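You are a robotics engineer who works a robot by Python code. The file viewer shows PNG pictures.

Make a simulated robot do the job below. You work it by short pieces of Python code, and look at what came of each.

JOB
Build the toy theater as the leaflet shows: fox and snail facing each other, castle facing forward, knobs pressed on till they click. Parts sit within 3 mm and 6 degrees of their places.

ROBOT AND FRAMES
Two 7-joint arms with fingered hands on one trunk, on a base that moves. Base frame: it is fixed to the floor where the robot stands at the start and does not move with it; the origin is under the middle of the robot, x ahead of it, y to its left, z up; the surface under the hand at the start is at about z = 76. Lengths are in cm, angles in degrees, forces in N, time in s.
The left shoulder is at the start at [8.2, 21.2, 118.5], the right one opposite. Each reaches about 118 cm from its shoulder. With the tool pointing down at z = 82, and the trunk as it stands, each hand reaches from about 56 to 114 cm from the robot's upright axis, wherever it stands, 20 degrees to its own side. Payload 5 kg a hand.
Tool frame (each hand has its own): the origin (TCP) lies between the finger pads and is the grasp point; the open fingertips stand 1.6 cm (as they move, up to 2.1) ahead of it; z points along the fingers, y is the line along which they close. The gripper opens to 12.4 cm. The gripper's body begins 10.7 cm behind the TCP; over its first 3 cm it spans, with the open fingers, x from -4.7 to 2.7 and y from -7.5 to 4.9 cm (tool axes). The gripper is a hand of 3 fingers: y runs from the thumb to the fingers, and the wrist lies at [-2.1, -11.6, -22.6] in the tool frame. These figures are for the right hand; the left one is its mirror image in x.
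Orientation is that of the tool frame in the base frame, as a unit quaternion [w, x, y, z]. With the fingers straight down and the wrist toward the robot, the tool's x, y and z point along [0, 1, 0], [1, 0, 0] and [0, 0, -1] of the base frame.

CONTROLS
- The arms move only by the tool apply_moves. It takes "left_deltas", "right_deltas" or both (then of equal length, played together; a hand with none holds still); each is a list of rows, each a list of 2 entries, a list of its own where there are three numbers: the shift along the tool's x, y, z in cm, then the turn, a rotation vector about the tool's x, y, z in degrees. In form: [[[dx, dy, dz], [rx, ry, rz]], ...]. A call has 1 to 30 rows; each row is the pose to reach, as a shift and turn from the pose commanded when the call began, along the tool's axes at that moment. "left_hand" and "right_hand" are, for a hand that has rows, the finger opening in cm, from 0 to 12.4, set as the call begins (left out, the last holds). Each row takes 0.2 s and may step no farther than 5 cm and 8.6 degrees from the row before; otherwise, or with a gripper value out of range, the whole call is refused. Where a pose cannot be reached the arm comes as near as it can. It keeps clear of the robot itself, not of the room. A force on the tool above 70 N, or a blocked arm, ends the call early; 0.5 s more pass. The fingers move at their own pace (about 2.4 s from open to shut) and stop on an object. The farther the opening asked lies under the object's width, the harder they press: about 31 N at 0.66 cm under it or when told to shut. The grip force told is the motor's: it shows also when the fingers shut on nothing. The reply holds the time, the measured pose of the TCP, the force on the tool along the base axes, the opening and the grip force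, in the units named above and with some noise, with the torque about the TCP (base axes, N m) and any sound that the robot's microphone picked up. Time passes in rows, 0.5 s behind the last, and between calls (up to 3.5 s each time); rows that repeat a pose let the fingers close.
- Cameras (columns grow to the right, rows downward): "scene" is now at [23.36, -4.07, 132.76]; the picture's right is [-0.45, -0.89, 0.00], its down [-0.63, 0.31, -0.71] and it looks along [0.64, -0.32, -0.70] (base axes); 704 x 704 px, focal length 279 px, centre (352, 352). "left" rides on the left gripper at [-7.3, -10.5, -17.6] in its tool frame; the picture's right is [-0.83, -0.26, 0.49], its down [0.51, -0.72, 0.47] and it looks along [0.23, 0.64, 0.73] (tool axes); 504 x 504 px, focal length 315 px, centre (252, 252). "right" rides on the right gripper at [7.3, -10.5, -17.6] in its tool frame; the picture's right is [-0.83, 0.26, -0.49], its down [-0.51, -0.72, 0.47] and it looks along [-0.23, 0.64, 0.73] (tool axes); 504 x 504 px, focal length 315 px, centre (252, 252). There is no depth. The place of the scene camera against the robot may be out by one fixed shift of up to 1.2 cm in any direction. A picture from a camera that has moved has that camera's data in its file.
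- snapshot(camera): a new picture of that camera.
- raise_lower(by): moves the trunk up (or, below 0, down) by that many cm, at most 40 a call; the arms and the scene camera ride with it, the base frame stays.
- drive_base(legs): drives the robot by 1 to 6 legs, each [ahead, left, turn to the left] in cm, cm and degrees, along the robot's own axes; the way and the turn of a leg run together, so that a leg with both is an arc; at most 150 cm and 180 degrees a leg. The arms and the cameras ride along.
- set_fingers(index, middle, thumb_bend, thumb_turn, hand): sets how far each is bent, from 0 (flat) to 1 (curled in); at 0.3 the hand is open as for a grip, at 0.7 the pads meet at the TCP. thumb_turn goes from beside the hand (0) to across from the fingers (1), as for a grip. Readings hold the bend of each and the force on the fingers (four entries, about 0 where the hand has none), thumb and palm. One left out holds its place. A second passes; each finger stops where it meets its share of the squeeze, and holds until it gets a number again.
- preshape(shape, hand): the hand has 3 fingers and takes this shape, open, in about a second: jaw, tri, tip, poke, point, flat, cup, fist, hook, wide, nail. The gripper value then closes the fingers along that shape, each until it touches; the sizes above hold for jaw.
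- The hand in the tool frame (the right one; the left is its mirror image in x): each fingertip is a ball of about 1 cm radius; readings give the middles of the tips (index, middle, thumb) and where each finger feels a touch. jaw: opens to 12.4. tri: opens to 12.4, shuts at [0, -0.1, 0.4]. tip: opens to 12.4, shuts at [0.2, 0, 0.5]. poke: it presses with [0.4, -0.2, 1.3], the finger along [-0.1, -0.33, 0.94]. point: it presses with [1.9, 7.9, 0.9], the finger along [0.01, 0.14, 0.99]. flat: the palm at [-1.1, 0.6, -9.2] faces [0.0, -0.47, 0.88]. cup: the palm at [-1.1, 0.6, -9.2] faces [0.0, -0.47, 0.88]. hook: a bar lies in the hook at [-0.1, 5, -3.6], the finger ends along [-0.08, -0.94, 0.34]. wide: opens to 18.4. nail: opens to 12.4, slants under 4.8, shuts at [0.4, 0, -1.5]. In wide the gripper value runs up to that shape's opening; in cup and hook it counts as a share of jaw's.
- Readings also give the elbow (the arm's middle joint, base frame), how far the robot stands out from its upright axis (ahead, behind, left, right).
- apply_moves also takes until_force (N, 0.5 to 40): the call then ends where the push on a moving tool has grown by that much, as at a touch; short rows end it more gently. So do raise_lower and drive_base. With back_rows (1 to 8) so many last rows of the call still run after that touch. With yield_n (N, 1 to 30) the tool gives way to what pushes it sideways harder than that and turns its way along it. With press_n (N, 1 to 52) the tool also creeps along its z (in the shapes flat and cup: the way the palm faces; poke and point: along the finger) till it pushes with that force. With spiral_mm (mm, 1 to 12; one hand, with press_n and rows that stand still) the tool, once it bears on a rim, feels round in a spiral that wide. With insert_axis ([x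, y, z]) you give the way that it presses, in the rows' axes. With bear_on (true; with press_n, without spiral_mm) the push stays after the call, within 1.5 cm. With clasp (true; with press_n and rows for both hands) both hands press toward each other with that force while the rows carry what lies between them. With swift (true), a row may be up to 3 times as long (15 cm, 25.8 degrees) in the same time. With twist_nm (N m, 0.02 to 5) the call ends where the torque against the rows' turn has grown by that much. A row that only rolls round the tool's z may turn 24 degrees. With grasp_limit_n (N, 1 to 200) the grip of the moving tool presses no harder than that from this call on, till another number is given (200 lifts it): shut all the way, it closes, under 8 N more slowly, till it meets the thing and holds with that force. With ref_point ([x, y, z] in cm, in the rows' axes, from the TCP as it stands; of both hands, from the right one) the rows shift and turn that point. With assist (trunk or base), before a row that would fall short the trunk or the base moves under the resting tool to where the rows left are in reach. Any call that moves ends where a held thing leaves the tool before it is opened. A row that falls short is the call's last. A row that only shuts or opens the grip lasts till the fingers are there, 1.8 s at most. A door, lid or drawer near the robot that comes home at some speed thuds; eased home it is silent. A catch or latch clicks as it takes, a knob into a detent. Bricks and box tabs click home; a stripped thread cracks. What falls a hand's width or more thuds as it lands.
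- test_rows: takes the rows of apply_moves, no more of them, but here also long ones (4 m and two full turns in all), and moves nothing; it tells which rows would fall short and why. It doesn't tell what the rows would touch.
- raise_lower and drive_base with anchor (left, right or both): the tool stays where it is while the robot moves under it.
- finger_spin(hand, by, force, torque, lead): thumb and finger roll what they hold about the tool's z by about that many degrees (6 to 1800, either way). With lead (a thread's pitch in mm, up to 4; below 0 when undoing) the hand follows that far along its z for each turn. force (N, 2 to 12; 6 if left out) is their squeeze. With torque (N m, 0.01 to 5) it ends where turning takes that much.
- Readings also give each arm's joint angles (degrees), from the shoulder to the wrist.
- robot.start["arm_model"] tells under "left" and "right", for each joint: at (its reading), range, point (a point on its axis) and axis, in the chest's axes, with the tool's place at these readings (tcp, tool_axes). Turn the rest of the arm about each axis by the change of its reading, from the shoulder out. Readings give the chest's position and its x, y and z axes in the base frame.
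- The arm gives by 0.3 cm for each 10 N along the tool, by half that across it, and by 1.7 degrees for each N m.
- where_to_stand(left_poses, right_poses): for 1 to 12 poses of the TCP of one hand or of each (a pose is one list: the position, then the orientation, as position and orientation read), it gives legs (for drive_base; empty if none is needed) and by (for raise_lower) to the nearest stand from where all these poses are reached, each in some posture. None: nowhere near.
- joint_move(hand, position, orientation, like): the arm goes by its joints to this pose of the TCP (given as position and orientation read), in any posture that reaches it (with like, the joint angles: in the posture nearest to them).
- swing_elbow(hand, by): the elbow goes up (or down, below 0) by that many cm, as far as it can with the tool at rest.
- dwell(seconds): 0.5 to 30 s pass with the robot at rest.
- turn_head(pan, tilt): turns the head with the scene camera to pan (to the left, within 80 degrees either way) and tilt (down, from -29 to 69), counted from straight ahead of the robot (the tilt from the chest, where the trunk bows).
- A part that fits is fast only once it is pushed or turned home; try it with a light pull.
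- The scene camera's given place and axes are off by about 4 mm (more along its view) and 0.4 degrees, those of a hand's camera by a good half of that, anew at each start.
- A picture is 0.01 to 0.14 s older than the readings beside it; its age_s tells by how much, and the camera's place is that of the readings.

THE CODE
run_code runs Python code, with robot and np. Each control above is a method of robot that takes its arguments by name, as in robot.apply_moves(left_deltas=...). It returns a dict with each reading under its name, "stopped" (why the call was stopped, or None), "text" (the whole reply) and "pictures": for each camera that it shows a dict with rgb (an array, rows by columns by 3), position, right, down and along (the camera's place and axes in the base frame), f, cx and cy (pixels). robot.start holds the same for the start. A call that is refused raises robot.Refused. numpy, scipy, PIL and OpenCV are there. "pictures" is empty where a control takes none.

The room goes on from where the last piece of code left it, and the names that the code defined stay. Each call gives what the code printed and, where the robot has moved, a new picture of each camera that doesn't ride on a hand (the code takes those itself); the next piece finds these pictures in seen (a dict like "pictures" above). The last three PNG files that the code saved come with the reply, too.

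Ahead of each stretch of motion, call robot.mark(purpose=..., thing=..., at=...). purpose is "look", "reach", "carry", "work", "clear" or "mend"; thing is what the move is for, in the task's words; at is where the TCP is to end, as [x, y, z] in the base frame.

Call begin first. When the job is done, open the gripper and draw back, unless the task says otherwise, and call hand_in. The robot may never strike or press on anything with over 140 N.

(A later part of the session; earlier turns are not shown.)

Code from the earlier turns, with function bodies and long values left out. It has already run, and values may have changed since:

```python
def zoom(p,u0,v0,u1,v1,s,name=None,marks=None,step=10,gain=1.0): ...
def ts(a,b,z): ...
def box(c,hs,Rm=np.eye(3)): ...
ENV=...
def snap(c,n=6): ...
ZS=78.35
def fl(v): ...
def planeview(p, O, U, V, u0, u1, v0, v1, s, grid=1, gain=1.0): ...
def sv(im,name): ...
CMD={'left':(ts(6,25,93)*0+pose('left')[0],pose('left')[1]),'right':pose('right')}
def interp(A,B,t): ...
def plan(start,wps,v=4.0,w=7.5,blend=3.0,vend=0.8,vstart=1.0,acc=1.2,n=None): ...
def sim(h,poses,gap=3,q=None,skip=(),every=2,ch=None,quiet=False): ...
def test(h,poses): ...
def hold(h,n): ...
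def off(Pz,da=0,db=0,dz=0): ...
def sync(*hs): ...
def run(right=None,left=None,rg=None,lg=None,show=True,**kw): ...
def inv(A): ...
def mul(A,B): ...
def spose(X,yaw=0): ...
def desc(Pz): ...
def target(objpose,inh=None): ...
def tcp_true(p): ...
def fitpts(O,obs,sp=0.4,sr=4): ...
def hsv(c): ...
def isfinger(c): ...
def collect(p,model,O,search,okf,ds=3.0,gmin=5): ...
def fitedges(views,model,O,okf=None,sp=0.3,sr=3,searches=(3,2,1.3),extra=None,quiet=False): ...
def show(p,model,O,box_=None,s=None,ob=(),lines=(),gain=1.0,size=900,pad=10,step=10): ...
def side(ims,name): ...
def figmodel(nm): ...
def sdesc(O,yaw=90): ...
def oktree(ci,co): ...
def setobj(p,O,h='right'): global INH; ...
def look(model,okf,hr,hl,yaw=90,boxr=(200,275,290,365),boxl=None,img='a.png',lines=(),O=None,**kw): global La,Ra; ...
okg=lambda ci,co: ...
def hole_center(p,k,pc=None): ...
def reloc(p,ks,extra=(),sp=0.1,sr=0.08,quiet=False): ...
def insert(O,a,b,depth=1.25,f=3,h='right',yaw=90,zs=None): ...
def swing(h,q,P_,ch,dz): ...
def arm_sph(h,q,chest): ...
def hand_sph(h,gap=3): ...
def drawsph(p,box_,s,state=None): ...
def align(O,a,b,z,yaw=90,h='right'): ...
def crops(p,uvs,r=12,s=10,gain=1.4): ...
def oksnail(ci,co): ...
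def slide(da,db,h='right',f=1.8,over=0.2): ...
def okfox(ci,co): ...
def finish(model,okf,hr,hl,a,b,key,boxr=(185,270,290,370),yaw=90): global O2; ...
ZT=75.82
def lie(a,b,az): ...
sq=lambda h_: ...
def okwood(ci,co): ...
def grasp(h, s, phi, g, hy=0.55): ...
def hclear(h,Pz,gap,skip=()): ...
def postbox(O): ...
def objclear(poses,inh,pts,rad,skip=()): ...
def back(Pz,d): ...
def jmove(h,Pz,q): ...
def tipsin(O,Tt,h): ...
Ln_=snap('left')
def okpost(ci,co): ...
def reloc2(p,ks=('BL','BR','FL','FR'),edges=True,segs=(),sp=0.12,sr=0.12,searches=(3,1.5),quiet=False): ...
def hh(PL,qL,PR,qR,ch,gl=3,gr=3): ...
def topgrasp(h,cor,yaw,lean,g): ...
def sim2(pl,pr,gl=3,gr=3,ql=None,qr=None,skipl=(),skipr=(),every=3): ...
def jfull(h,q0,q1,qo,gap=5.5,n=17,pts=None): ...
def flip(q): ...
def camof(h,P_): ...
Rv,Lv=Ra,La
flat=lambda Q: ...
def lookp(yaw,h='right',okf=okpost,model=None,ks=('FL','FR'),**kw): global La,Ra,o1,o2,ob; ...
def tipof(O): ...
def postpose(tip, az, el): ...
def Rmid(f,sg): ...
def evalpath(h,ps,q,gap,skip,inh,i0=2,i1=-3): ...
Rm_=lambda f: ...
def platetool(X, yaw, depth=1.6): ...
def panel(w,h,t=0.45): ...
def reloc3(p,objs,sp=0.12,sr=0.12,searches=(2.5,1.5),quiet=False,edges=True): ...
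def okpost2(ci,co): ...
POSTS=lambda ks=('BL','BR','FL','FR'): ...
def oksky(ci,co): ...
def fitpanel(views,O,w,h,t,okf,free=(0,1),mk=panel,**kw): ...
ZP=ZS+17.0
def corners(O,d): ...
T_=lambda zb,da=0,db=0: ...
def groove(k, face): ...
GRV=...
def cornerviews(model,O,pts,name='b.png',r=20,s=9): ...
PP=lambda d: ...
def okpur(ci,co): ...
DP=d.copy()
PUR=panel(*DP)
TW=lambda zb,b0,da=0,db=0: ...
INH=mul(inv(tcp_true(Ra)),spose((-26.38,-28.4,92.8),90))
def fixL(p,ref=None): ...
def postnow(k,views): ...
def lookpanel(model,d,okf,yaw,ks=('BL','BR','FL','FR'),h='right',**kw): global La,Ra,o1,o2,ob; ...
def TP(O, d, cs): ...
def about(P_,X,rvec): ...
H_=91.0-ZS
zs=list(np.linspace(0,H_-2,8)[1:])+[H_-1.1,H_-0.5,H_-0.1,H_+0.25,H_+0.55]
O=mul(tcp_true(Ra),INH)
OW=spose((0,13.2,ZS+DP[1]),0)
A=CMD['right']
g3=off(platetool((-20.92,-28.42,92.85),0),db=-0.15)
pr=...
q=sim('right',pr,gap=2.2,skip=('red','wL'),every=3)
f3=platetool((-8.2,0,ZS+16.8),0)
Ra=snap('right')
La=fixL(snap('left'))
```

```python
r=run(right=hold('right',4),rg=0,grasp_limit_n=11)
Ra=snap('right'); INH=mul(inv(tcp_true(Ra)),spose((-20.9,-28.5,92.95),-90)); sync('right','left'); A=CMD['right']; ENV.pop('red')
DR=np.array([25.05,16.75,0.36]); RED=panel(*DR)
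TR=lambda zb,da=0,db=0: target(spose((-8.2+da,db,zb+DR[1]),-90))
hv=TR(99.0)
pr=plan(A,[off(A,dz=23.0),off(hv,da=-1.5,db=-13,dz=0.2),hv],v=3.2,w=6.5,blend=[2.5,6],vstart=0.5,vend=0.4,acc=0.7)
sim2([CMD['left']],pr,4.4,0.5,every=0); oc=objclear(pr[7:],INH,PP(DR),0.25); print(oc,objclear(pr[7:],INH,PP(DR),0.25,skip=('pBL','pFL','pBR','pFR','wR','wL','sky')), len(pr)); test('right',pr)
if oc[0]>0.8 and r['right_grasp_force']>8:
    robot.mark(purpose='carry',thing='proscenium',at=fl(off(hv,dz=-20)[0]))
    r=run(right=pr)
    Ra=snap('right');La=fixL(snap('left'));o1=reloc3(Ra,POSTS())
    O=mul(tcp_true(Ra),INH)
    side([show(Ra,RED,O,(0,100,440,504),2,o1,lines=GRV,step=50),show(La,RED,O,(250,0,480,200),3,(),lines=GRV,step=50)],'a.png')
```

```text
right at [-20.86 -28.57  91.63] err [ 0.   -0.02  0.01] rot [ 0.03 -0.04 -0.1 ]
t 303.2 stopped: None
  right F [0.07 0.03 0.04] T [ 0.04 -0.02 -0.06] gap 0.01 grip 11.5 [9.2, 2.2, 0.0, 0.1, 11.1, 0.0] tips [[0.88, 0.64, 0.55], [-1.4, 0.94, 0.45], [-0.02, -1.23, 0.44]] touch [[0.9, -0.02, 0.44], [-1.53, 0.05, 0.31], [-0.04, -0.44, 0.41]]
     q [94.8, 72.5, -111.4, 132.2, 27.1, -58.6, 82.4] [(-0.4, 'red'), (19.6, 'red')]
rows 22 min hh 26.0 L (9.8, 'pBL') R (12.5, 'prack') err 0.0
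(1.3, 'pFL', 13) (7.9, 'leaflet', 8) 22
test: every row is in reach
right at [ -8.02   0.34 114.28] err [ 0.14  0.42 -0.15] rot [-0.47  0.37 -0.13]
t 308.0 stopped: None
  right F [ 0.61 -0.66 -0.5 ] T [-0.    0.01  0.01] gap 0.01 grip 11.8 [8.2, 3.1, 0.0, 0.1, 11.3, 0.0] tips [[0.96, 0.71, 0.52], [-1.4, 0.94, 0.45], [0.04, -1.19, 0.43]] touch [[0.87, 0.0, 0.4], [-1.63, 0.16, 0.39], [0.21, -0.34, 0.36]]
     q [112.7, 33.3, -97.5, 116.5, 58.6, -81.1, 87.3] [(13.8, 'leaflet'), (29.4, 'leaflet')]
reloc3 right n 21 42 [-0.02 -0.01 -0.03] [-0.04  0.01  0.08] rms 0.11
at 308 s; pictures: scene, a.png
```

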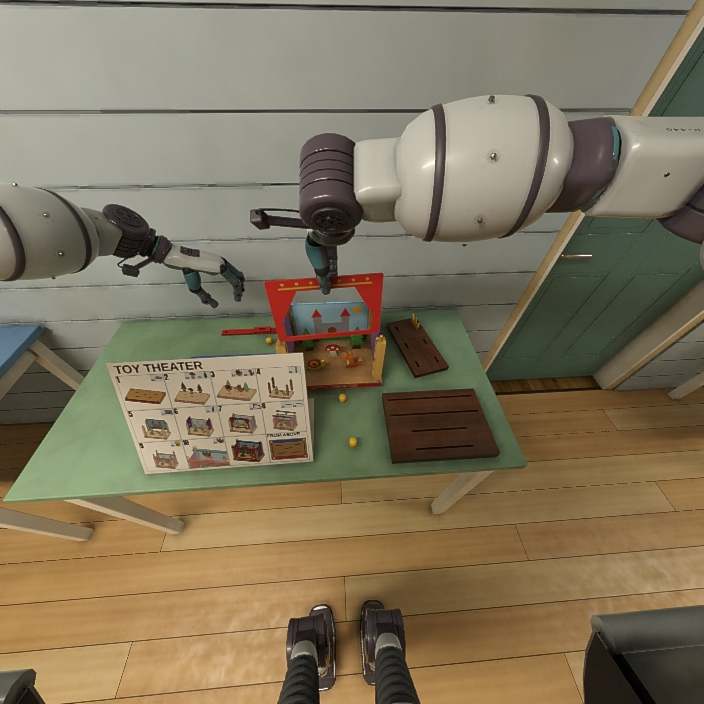

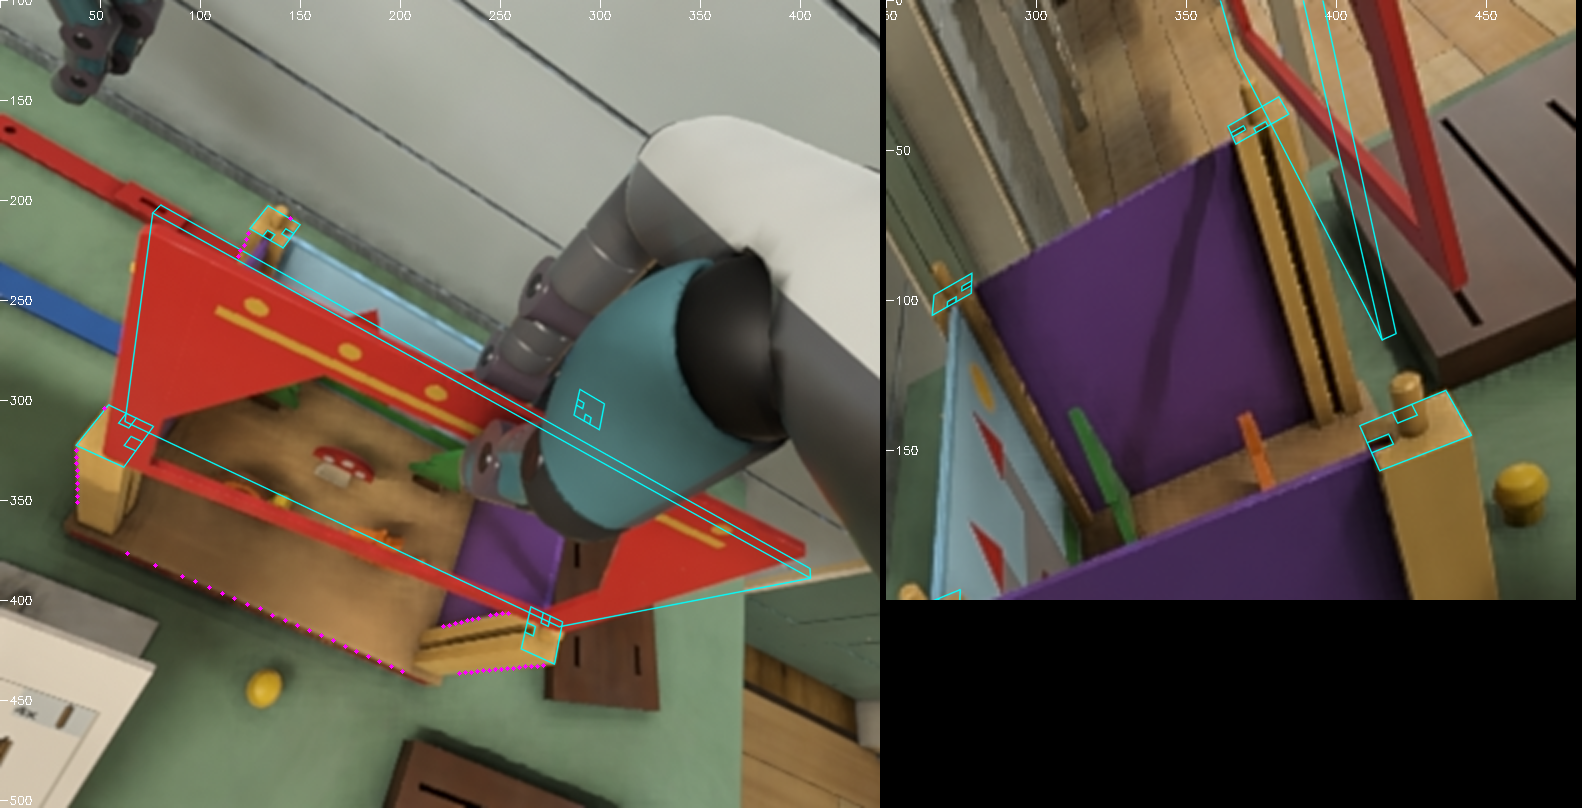

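```python
w_,h_=DR[:2]
O=fitpts(O,[(Ra,(-w_/2,-0.2,0),(71,214)),(Ra,(w_/2,-0.2,0),(403,377)),(Ra,(w_/2,-0.2,-h_),(281,416)),(Ra,(-w_/2,-0.2,-h_),(51,328)),(La,(-w_/2,0,-h_),(441,96)),(La,(w_/2,0.2,-h_),(369,17))],sp=1,sr=8); print(sdesc(O,-90))
def okred(ci,co):
    h,s,v=hsv(ci); ho,so_,vo=hsv(co); return (h<12 or h>350) and s>0.55 and v>0.25 and not ((ho<12 or ho>345) and so_>0.5) and not (165<ho<215 and so_>0.3 and vo<0.55) and vo>0.15
d=DR.copy()
for i in range(2): O,d,ob=fitpanel([Ra,La],O,*d,okred,free=(0,1),sp=0.5,sr=3)
print(sdesc(O,-90),corners(O,d)); RED=panel(*d)
side([show(Ra,RED,O,(30,190,420,450),3,ob,lines=GRV,step=50),show(La,RED,O,(350,0,470,160),4,ob,lines=GRV,step=50)],'a.png')
```

```text
pts res [ 0.4 -0.2  2.8  0.  -1.1  0.  -0.8  0.1  1.   2.  -0.5  0.7]
(array([ -7.92,   0.31, 115.67]), array([-0.23,  4.52,  3.67]))
fit n [226, 54] rms px 0.29 moved [-0.02 -0.03 -0.01 -0.13 -0.15 -0.08] sd [0.01 0.01 0.01 0.03 0.04 0.02]
dims [24.95 16.77  0.36] sd [0.03 0.03] rms 0.28
fit n [226, 54] rms px 0.29 moved [ 0. -0.  0.  0.  0.  0.] sd [0.01 0.01 0.01 0.03 0.04 0.02]
dims [24.95 16.77  0.36] sd [0.03 0.03] rms 0.28
(array([ -7.99,   0.37, 115.71]), array([-0.42,  4.53,  3.56])) [[-10.09  12.66  98.93]
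 [ -8.53 -12.24  99.06]]
at 308 s; pictures: a.png
```

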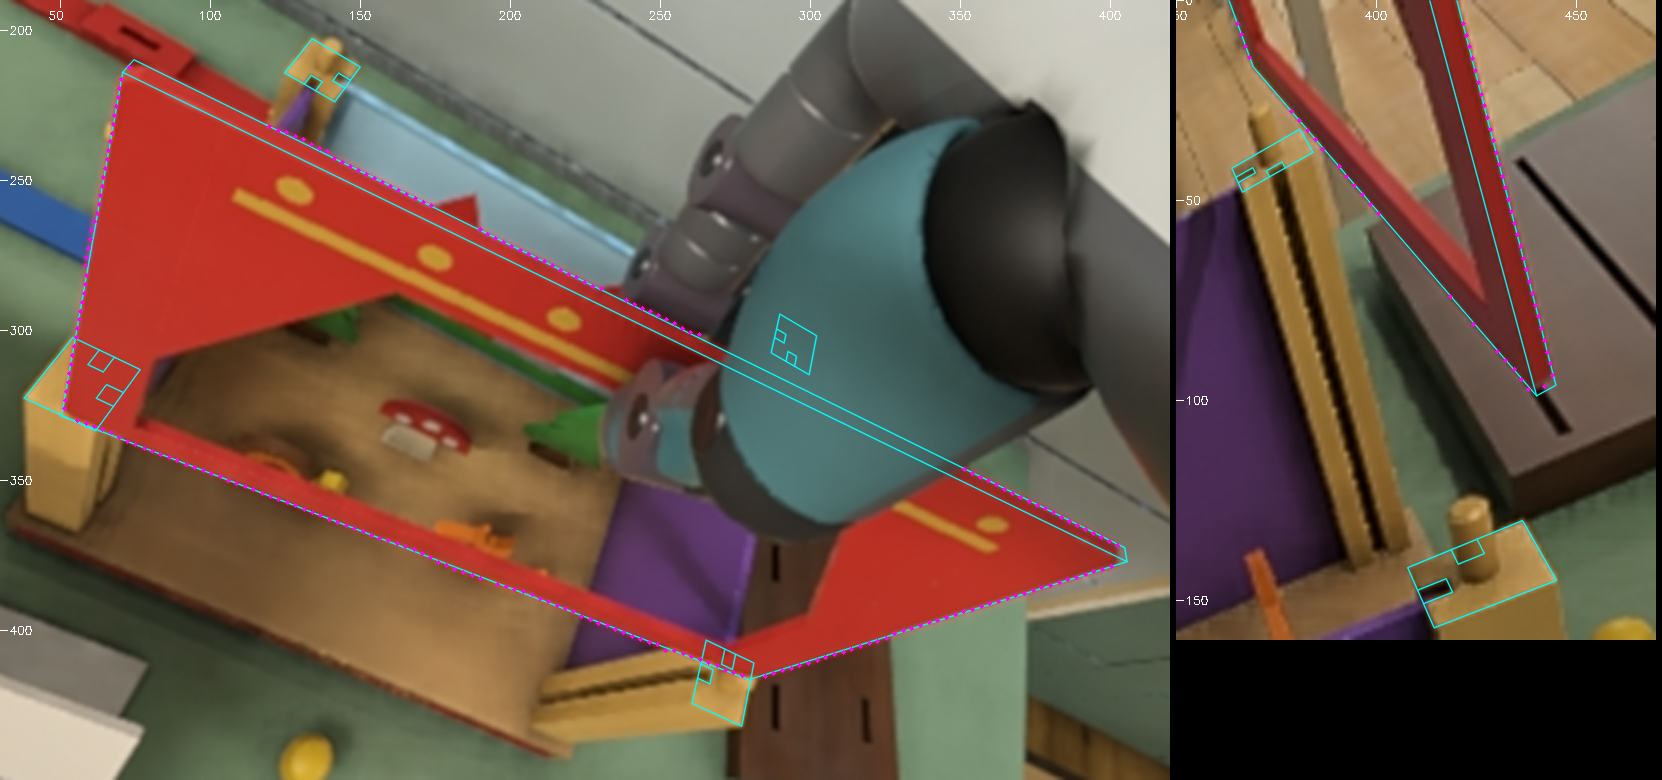

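```python
DR=np.array([25.0,16.77,0.36]); RED=panel(*DR)
setobj(Ra,O)
T1=about(TR(96.05),(-8.2,0,96.05),[-0.4,0,0])
r=run(right=plan(CMD['right'],[TR(98.3),off(T1,dz=1.2),T1],v=0.8,w=2.5,blend=0.3,vend=0.12,vstart=0.4))
O=lookpanel(RED,DR,okred,-90,sp=0.3,sr=1.5)
for k in ('FL','FR'): postnow(k,[Ra,La])
cornerviews(RED,O,[(-8.2,12.5,ZP),(-8.2,-12.5,ZP)],r=14,s=13)
```

```text
right at [ -8.09   0.09 111.4 ] err [0.04 0.01 0.04] rot [ 0.02 -0.11 -0.09]
t 309.7 stopped: None
  right F [ 0.06 -0.92 -0.6 ] T [-0.04 -0.   -0.01] gap 0.01 grip 10.8 [8.1, 3.2, 0.0, 0.0, 11.3, 0.1] tips [[0.96, 0.71, 0.52], [-1.4, 0.94, 0.45], [0.04, -1.19, 0.43]] touch [[0.92, 0.01, 0.5], [-1.62, 0.24, 0.39], [0.09, -0.39, 0.33]]
     q [111.3, 32.7, -100.2, 119.1, 50.3, -83.1, 95.3] [(11.7, 'leaflet'), (25.8, 'leaflet')]
reloc3 right n 12 53 [ 0.01  0.05 -0.08] [ 0.   -0.01  0.08] rms 0.09
expected (array([ -8.14,   0.19, 112.78]), array([-0.38, -0.12, -0.01]))
fit n [229, 58] rms px 0.29 moved [ 0.04  0.   -0.01 -0.08  0.13  0.03] sd [0.01 0.01 0.01 0.02 0.04 0.02]
measured (array([ -8.14,   0.16, 112.78]), array([-0.24, -0.04,  0.02]))
[[ -8.13  12.59  95.95]
 [ -8.12 -12.41  96.06]]
FL top [-8.39 13.03 95.68] [ 0.54 -0.3  -5.18] 79
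FR top [ -8.26 -13.04  95.68] [-0.51 -0.12 -1.76] 71
at 310 s; pictures: scene, b.png
```

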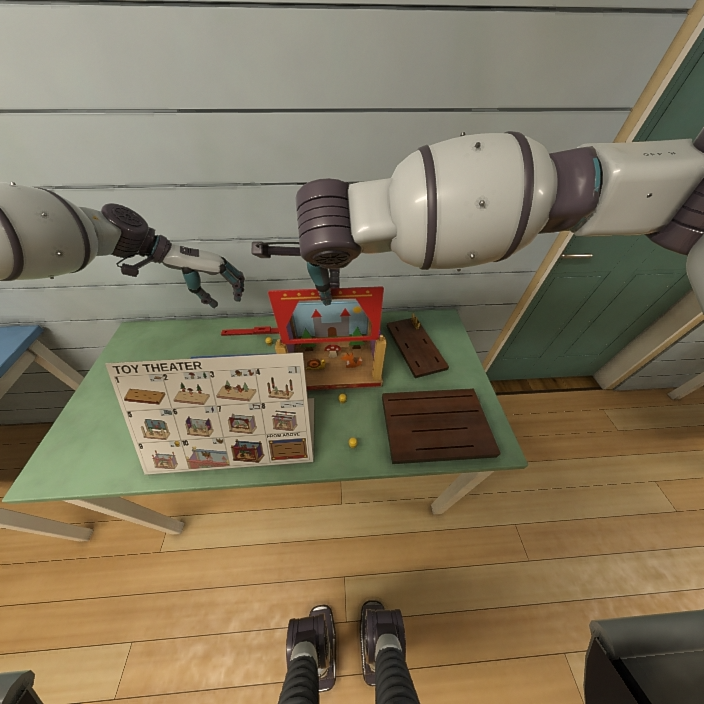

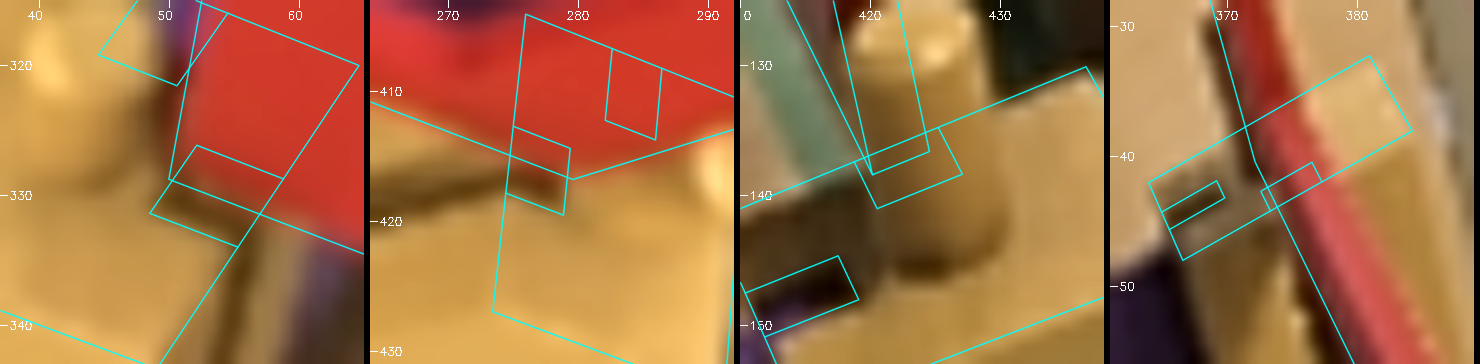

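```python
setobj(Ra,O); A=CMD['right']
r=run(right=[off(A,-0.06,-0.05,-0.07),off(A,-0.085,-0.08,-0.16)])
O=lookpanel(RED,DR,okred,-90,sp=0.3,sr=1.5)
cornerviews(RED,O,[(-8.2,12.5,ZP),(-8.2,-12.5,ZP)],r=14,s=13)
```

```text
right at [ -8.26   0.01 111.2 ] err [-0.11 -0.07  0.04] rot [ 0.08 -0.05 -0.1 ]
t 310.5 stopped: None
  right F [0.23 0.28 0.5 ] T [0.01 0.   0.01] gap 0.01 grip 11.1 [8.1, 3.1, 0.1, 0.0, 11.3, 0.0] tips [[0.96, 0.71, 0.52], [-1.4, 0.94, 0.45], [0.04, -1.19, 0.43]] touch [[0.93, -0.02, 0.52], [-1.63, 0.2, 0.44], [0.13, -0.37, 0.42]]
     q [111.1, 32.9, -100.3, 119.4, 50.1, -83.1, 95.5] [(11.5, 'leaflet'), (25.6, 'leaflet')]
reloc3 right n 9 54 [-0.02  0.01 -0.03] [0.   0.03 0.12] rms 0.09
expected (array([ -8.34,   0.04, 112.62]), array([-0.16, -0.06,  0.05]))
fit n [228, 66] rms px 0.29 moved [-0.01  0.   -0.   -0.03 -0.01 -0.02] sd [0.01 0.01 0.01 0.02 0.04 0.02]
measured (array([ -8.34,   0.05, 112.61]), array([-0.17, -0.02,  0.03]))
[[ -8.34  12.5   95.81]
 [ -8.33 -12.5   95.88]]
at 311 s; pictures: scene, b.png
```

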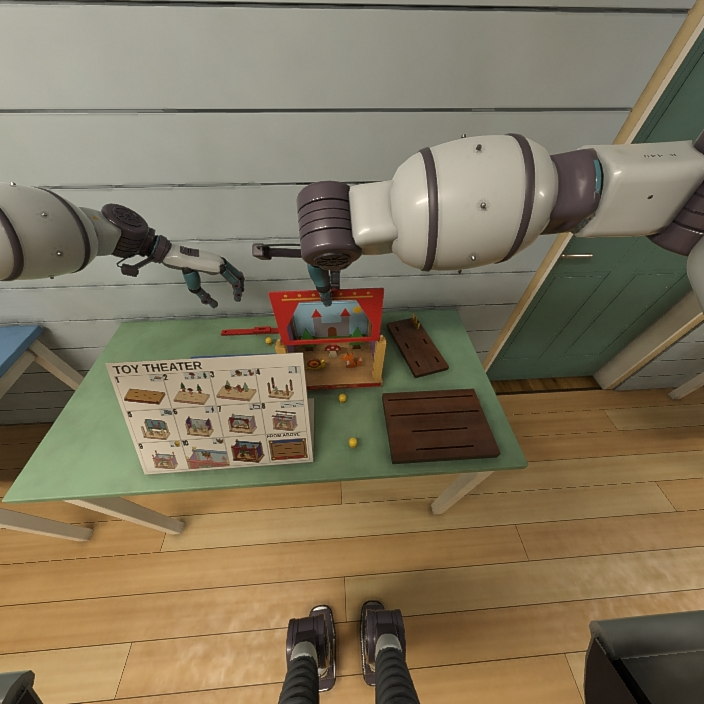

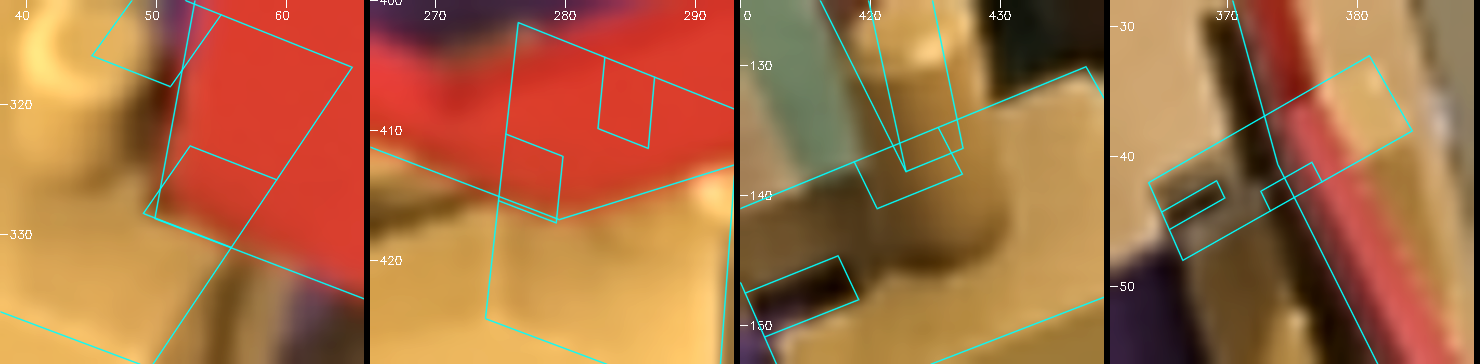

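```python
setobj(Ra,O); A=CMD['right']
r=run(right=[off(A,0.05,0,-0.01),off(A,0.08,0,-0.03)])
O=lookpanel(RED,DR,okred,-90,sp=0.3,sr=1.5)
cornerviews(RED,O,[(-8.2,12.5,ZP),(-8.2,-12.5,ZP)],r=14,s=13)
```

```text
right at [ -8.2   -0.05 111.1 ] err [-0.01 -0.09 -0.03] rot [ 0.08 -0.07 -0.04]
t 311.4 stopped: None
  right F [-0.52 -0.36 -0.3 ] T [0.04 0.   0.02] gap 0.01 grip 11.5 [8.0, 3.2, 0.0, 0.1, 11.3, 0.0] tips [[0.96, 0.71, 0.52], [-1.4, 0.94, 0.45], [0.04, -1.19, 0.43]] touch [[0.93, 0.03, 0.48], [-1.61, 0.27, 0.4], [0.14, -0.4, 0.35]]
     q [111.0, 32.9, -100.3, 119.3, 50.0, -83.1, 95.4] [(11.5, 'leaflet'), (25.5, 'leaflet')]
reloc3 right n 8 52 [ 0.02  0.02 -0.01] [-0.02  0.05  0.09] rms 0.08
expected (array([ -8.26,  -0.01, 112.54]), array([-0.11, -0.05,  0.08]))
fit n [228, 59] rms px 0.3 moved [-0.02  0.   -0.    0.02 -0.07 -0.05] sd [0.01 0.01 0.01 0.02 0.04 0.02]
measured (array([ -8.26,   0.  , 112.53]), array([-0.17, -0.07,  0.02]))
[[ -8.24  12.45  95.72]
 [ -8.23 -12.55  95.8 ]]
at 311 s; pictures: scene, b.png
```

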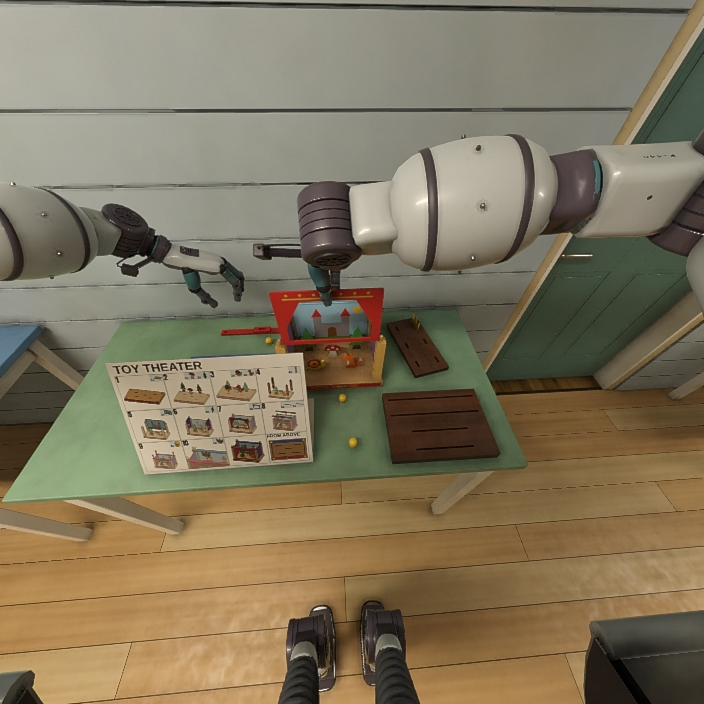

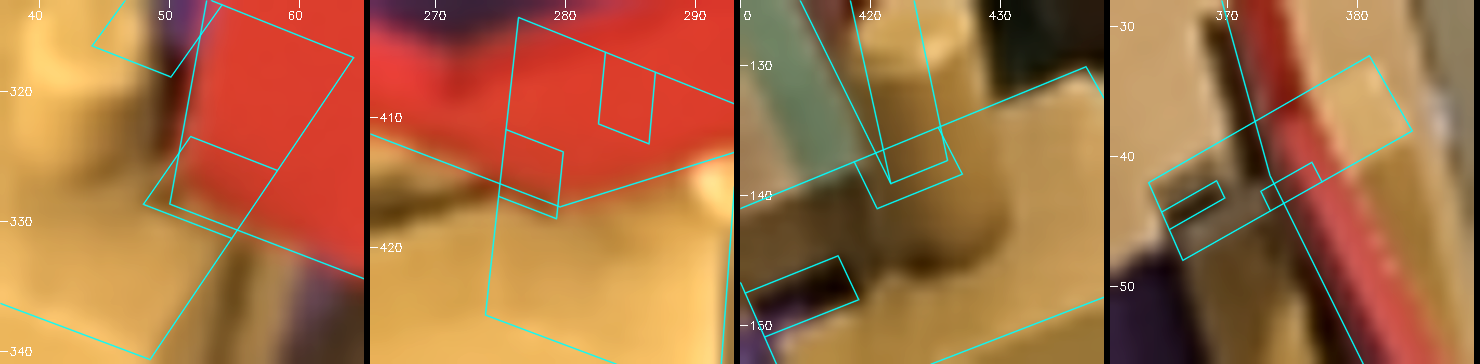

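```python
setobj(Ra,O); A=CMD['right']
r=run(right=[off(A,0.015,0.01,-0.15),off(A,0.02,0.02,-0.4)])
O=lookpanel(RED,DR,okred,-90,sp=0.3,sr=1.5)
cornerviews(RED,O,[(-8.2,12.5,ZP),(-8.2,-12.5,ZP)],r=14,s=13)
```

```text
right at [ -8.3   -0.05 110.62] err [-0.13 -0.06 -0.07] rot [-0.04  0.07  0.06]
t 312.2 stopped: None
  right F [-0.32  0.01 -0.9 ] T [ 0.01 -0.03  0.  ] gap 0.01 grip 10.8 [8.0, 3.3, 0.0, 0.1, 11.3, 0.1] tips [[0.96, 0.71, 0.52], [-1.4, 0.94, 0.45], [0.04, -1.19, 0.43]] touch [[0.91, 0.06, 0.52], [-1.59, 0.21, 0.38], [0.09, -0.42, 0.38]]
     q [110.6, 32.8, -101.0, 119.1, 49.6, -82.5, 95.7] [(11.2, 'leaflet'), (25.1, 'leaflet')]
reloc3 right n 9 53 [0.04 0.06 0.07] [-0.01 -0.    0.01] rms 0.1
expected (array([ -8.32,   0.03, 112.13]), array([-0.23,  0.01,  0.09]))
fit n [228, 64] rms px 0.31 moved [-0.04  0.04 -0.07  0.15 -0.21 -0.12] sd [0.01 0.01 0.01 0.02 0.04 0.02]
measured (array([ -8.27,   0.07, 112.06]), array([-0.44, -0.14, -0.03]))
[[ -8.23  12.44  95.19]
 [ -8.24 -12.56  95.38]]
at 312 s; pictures: scene, b.png
```

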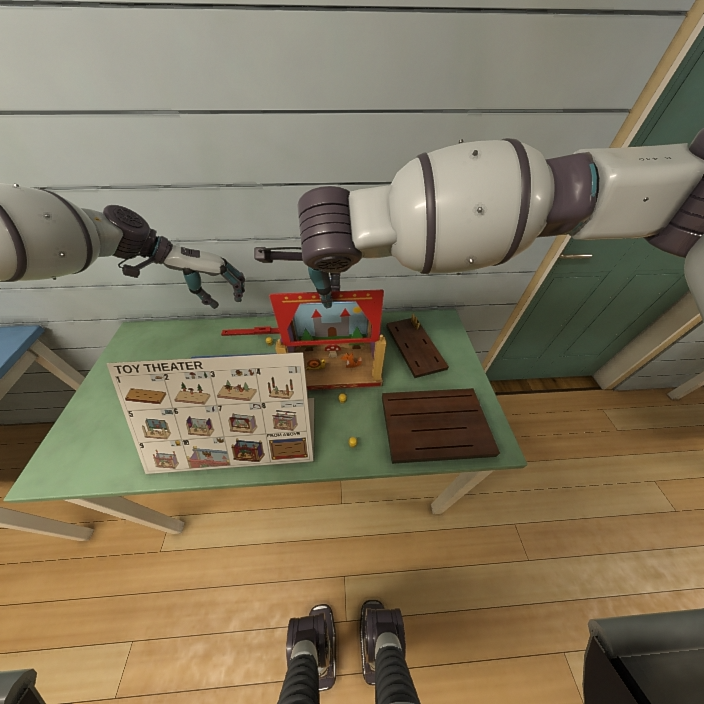

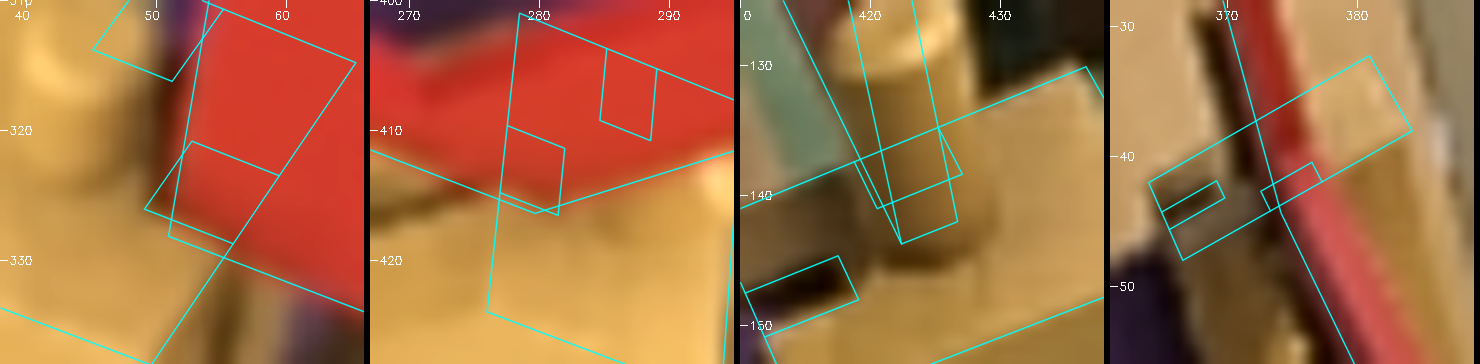

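```python
setobj(Ra,O)
zs=[95.0,94.5,93.7,92.5]+list(np.linspace(92.5,ZS+2,8)[1:])+[ZS+1.1,ZS+0.5,ZS+0.1,ZS-0.25,ZS-0.55]
r=run(right=[TR(z,0.02,0) for z in zs],until_force=3.5); print(r['chest position'])
Ra=snap('right');La=snap('left');o1=reloc3(Ra,POSTS());o2=reloc3(La,POSTS())
O=mul(tcp_true(Ra),INH); print(sdesc(O,-90),corners(O,DR))
OR_=spose((-8.2,0,ZS+DR[1]),-90)
side([show(Ra,RED,OR_,(20,150,440,460),3,(),lines=GRV,step=50)],'a.png')
```

```text
right at [-7.99  0.03 93.97] err [0.17 0.08 0.44] rot [ 0.21 -0.19 -0.13]
t 319.9 stopped: stopped in row 16 (right hand): the force on the tool changed by as much as was asked; the commanded pose now lies on the row's line, as far along as the tool got
  * stopped in row 16 (right hand) the force on the tool changed by as much as was asked; the commanded pose now lies on the row's line, as far along as the tool got
  right F [ 0.   -0.73  1.4 ] T [ 0.    0.   -0.01] gap 0.01 grip 11.0 [7.6, 3.7, 0.1, 0.0, 11.4, 0.0] tips [[0.88, 0.73, 0.57], [-1.61, 1.0, 0.42], [0.08, -1.09, 0.41]] touch [[0.9, 0.0, 0.5], [-1.61, 0.22, 0.4], [0.13, -0.34, 0.47]]
     q [98.4, 30.7, -108.6, 113.8, 33.6, -76.2, 102.0] [(5.6, 'leaflet'), (10.7, 'leaflet')]
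[16.71, -10.69, 135.49]
reloc3 right n 4 80 [-0.15  0.05  0.06] [-0.16 -0.14  0.08] rms 0.17
reloc3 left n 16 103 [-0.24  0.11 -0.06] [-0.07 -0.32  0.05] rms 0.23
(array([-8.12,  0.1 , 95.45]), array([ 0.05, -0.34, -0.05])) [[ -8.01  12.61  78.69]
 [ -8.03 -12.39  78.67]]
at 320 s; pictures: scene, a.png
```

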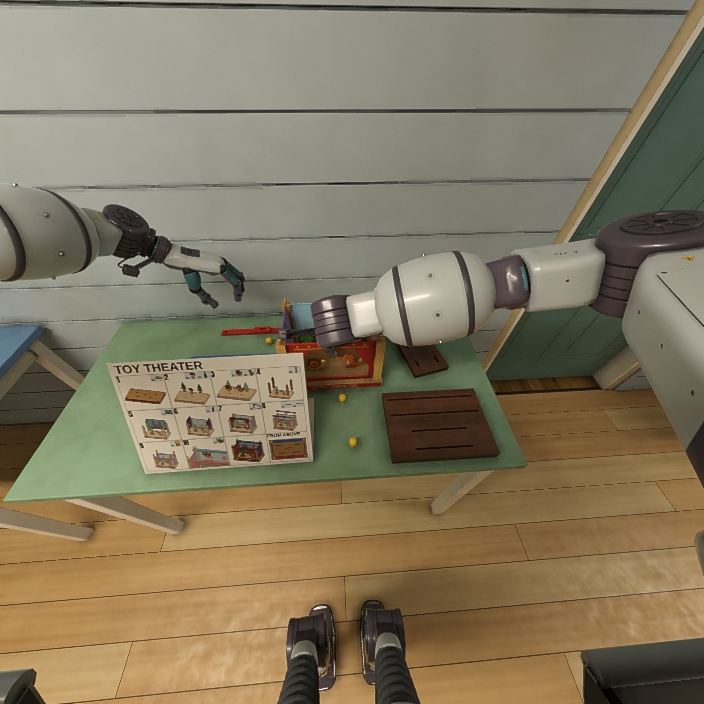

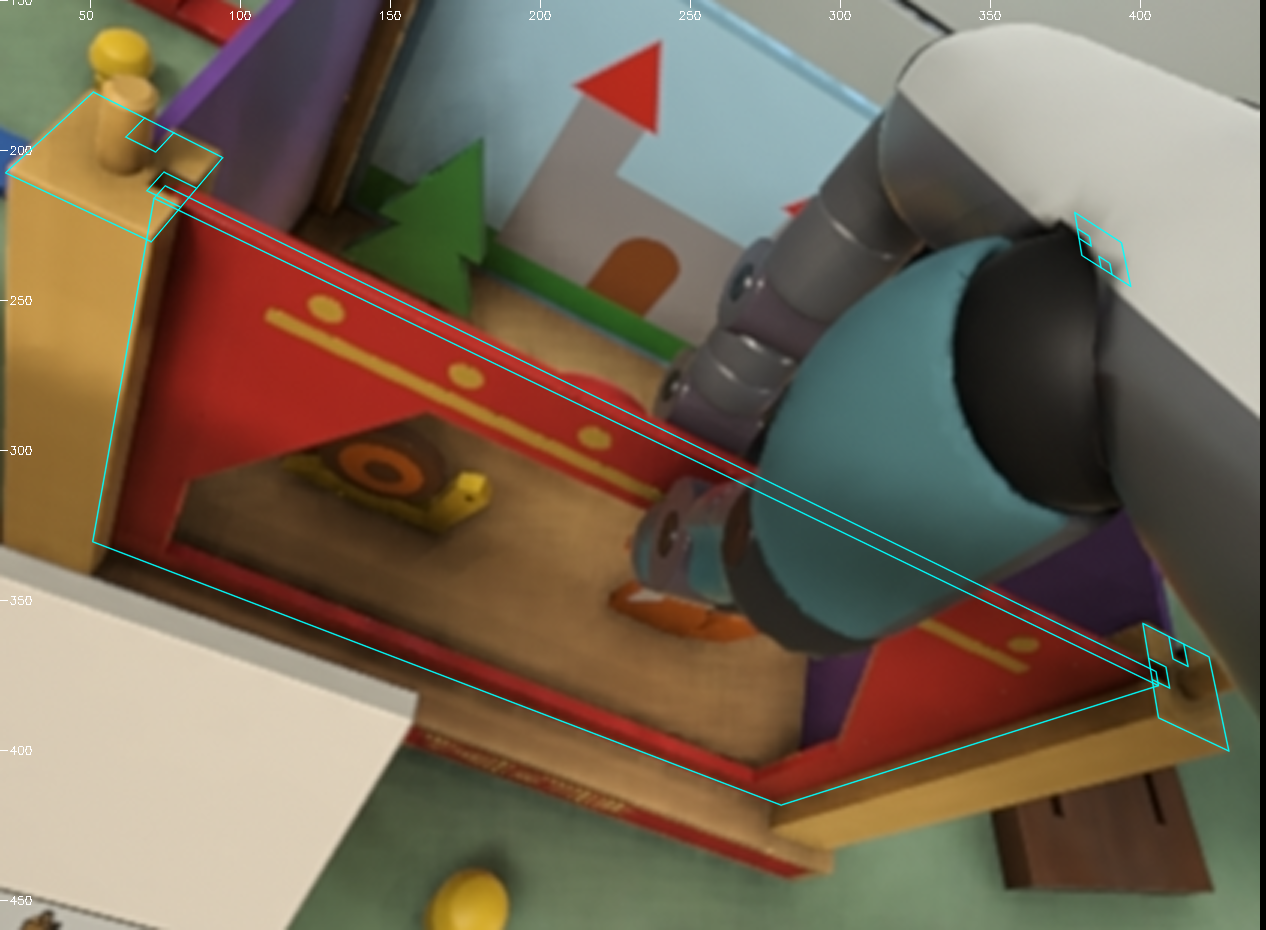

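```python
side([planeview(Lv,(0,0,ZT+0.6),(0,-1,0),(1,0,0),-42,-16,0,8,55,grid=1,gain=1.4)],'a.png')
side([planeview(Ln_,(0,0,ZT+0.6),(0,-1,0),(1,0,0),-44,-8,0,20,40,grid=1,gain=1.4)],'b.png')
side([zoom(La,200,250,400,504,4,gain=1.4)],'c.png')
```

```text
at 320 s; pictures: a.png, b.png, c.png
```

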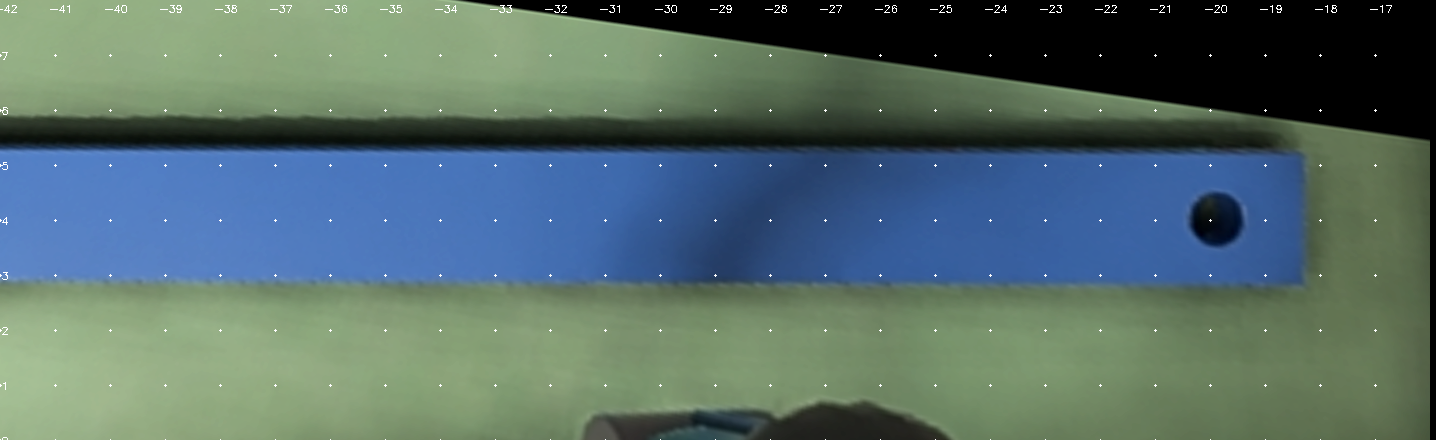

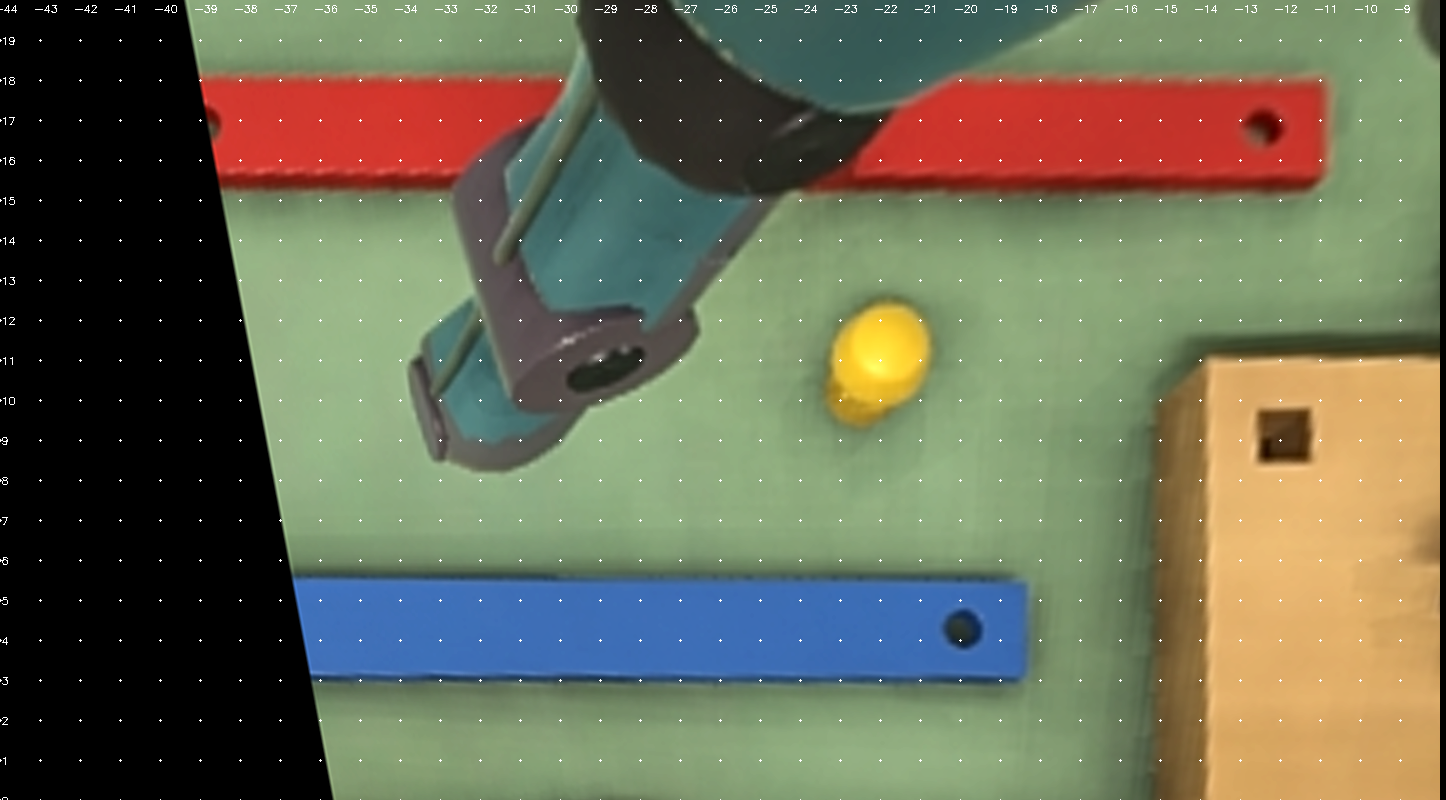

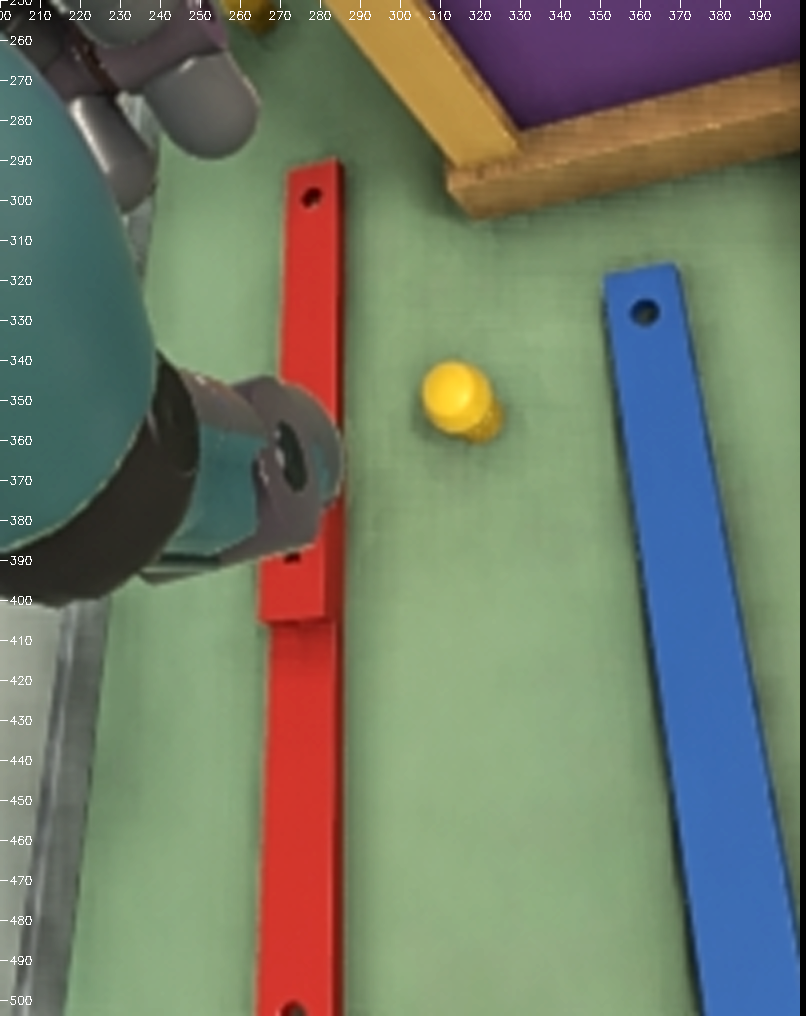

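```python
S6=snap('scene'); L6=snap('left'); R6=snap('right')
sv(S6['rgb'],'s6.png'); side([L6['rgb'],R6['rgb']],'lr6.png')
```

```text
at 320 s; pictures: s6.png, lr6.png
```

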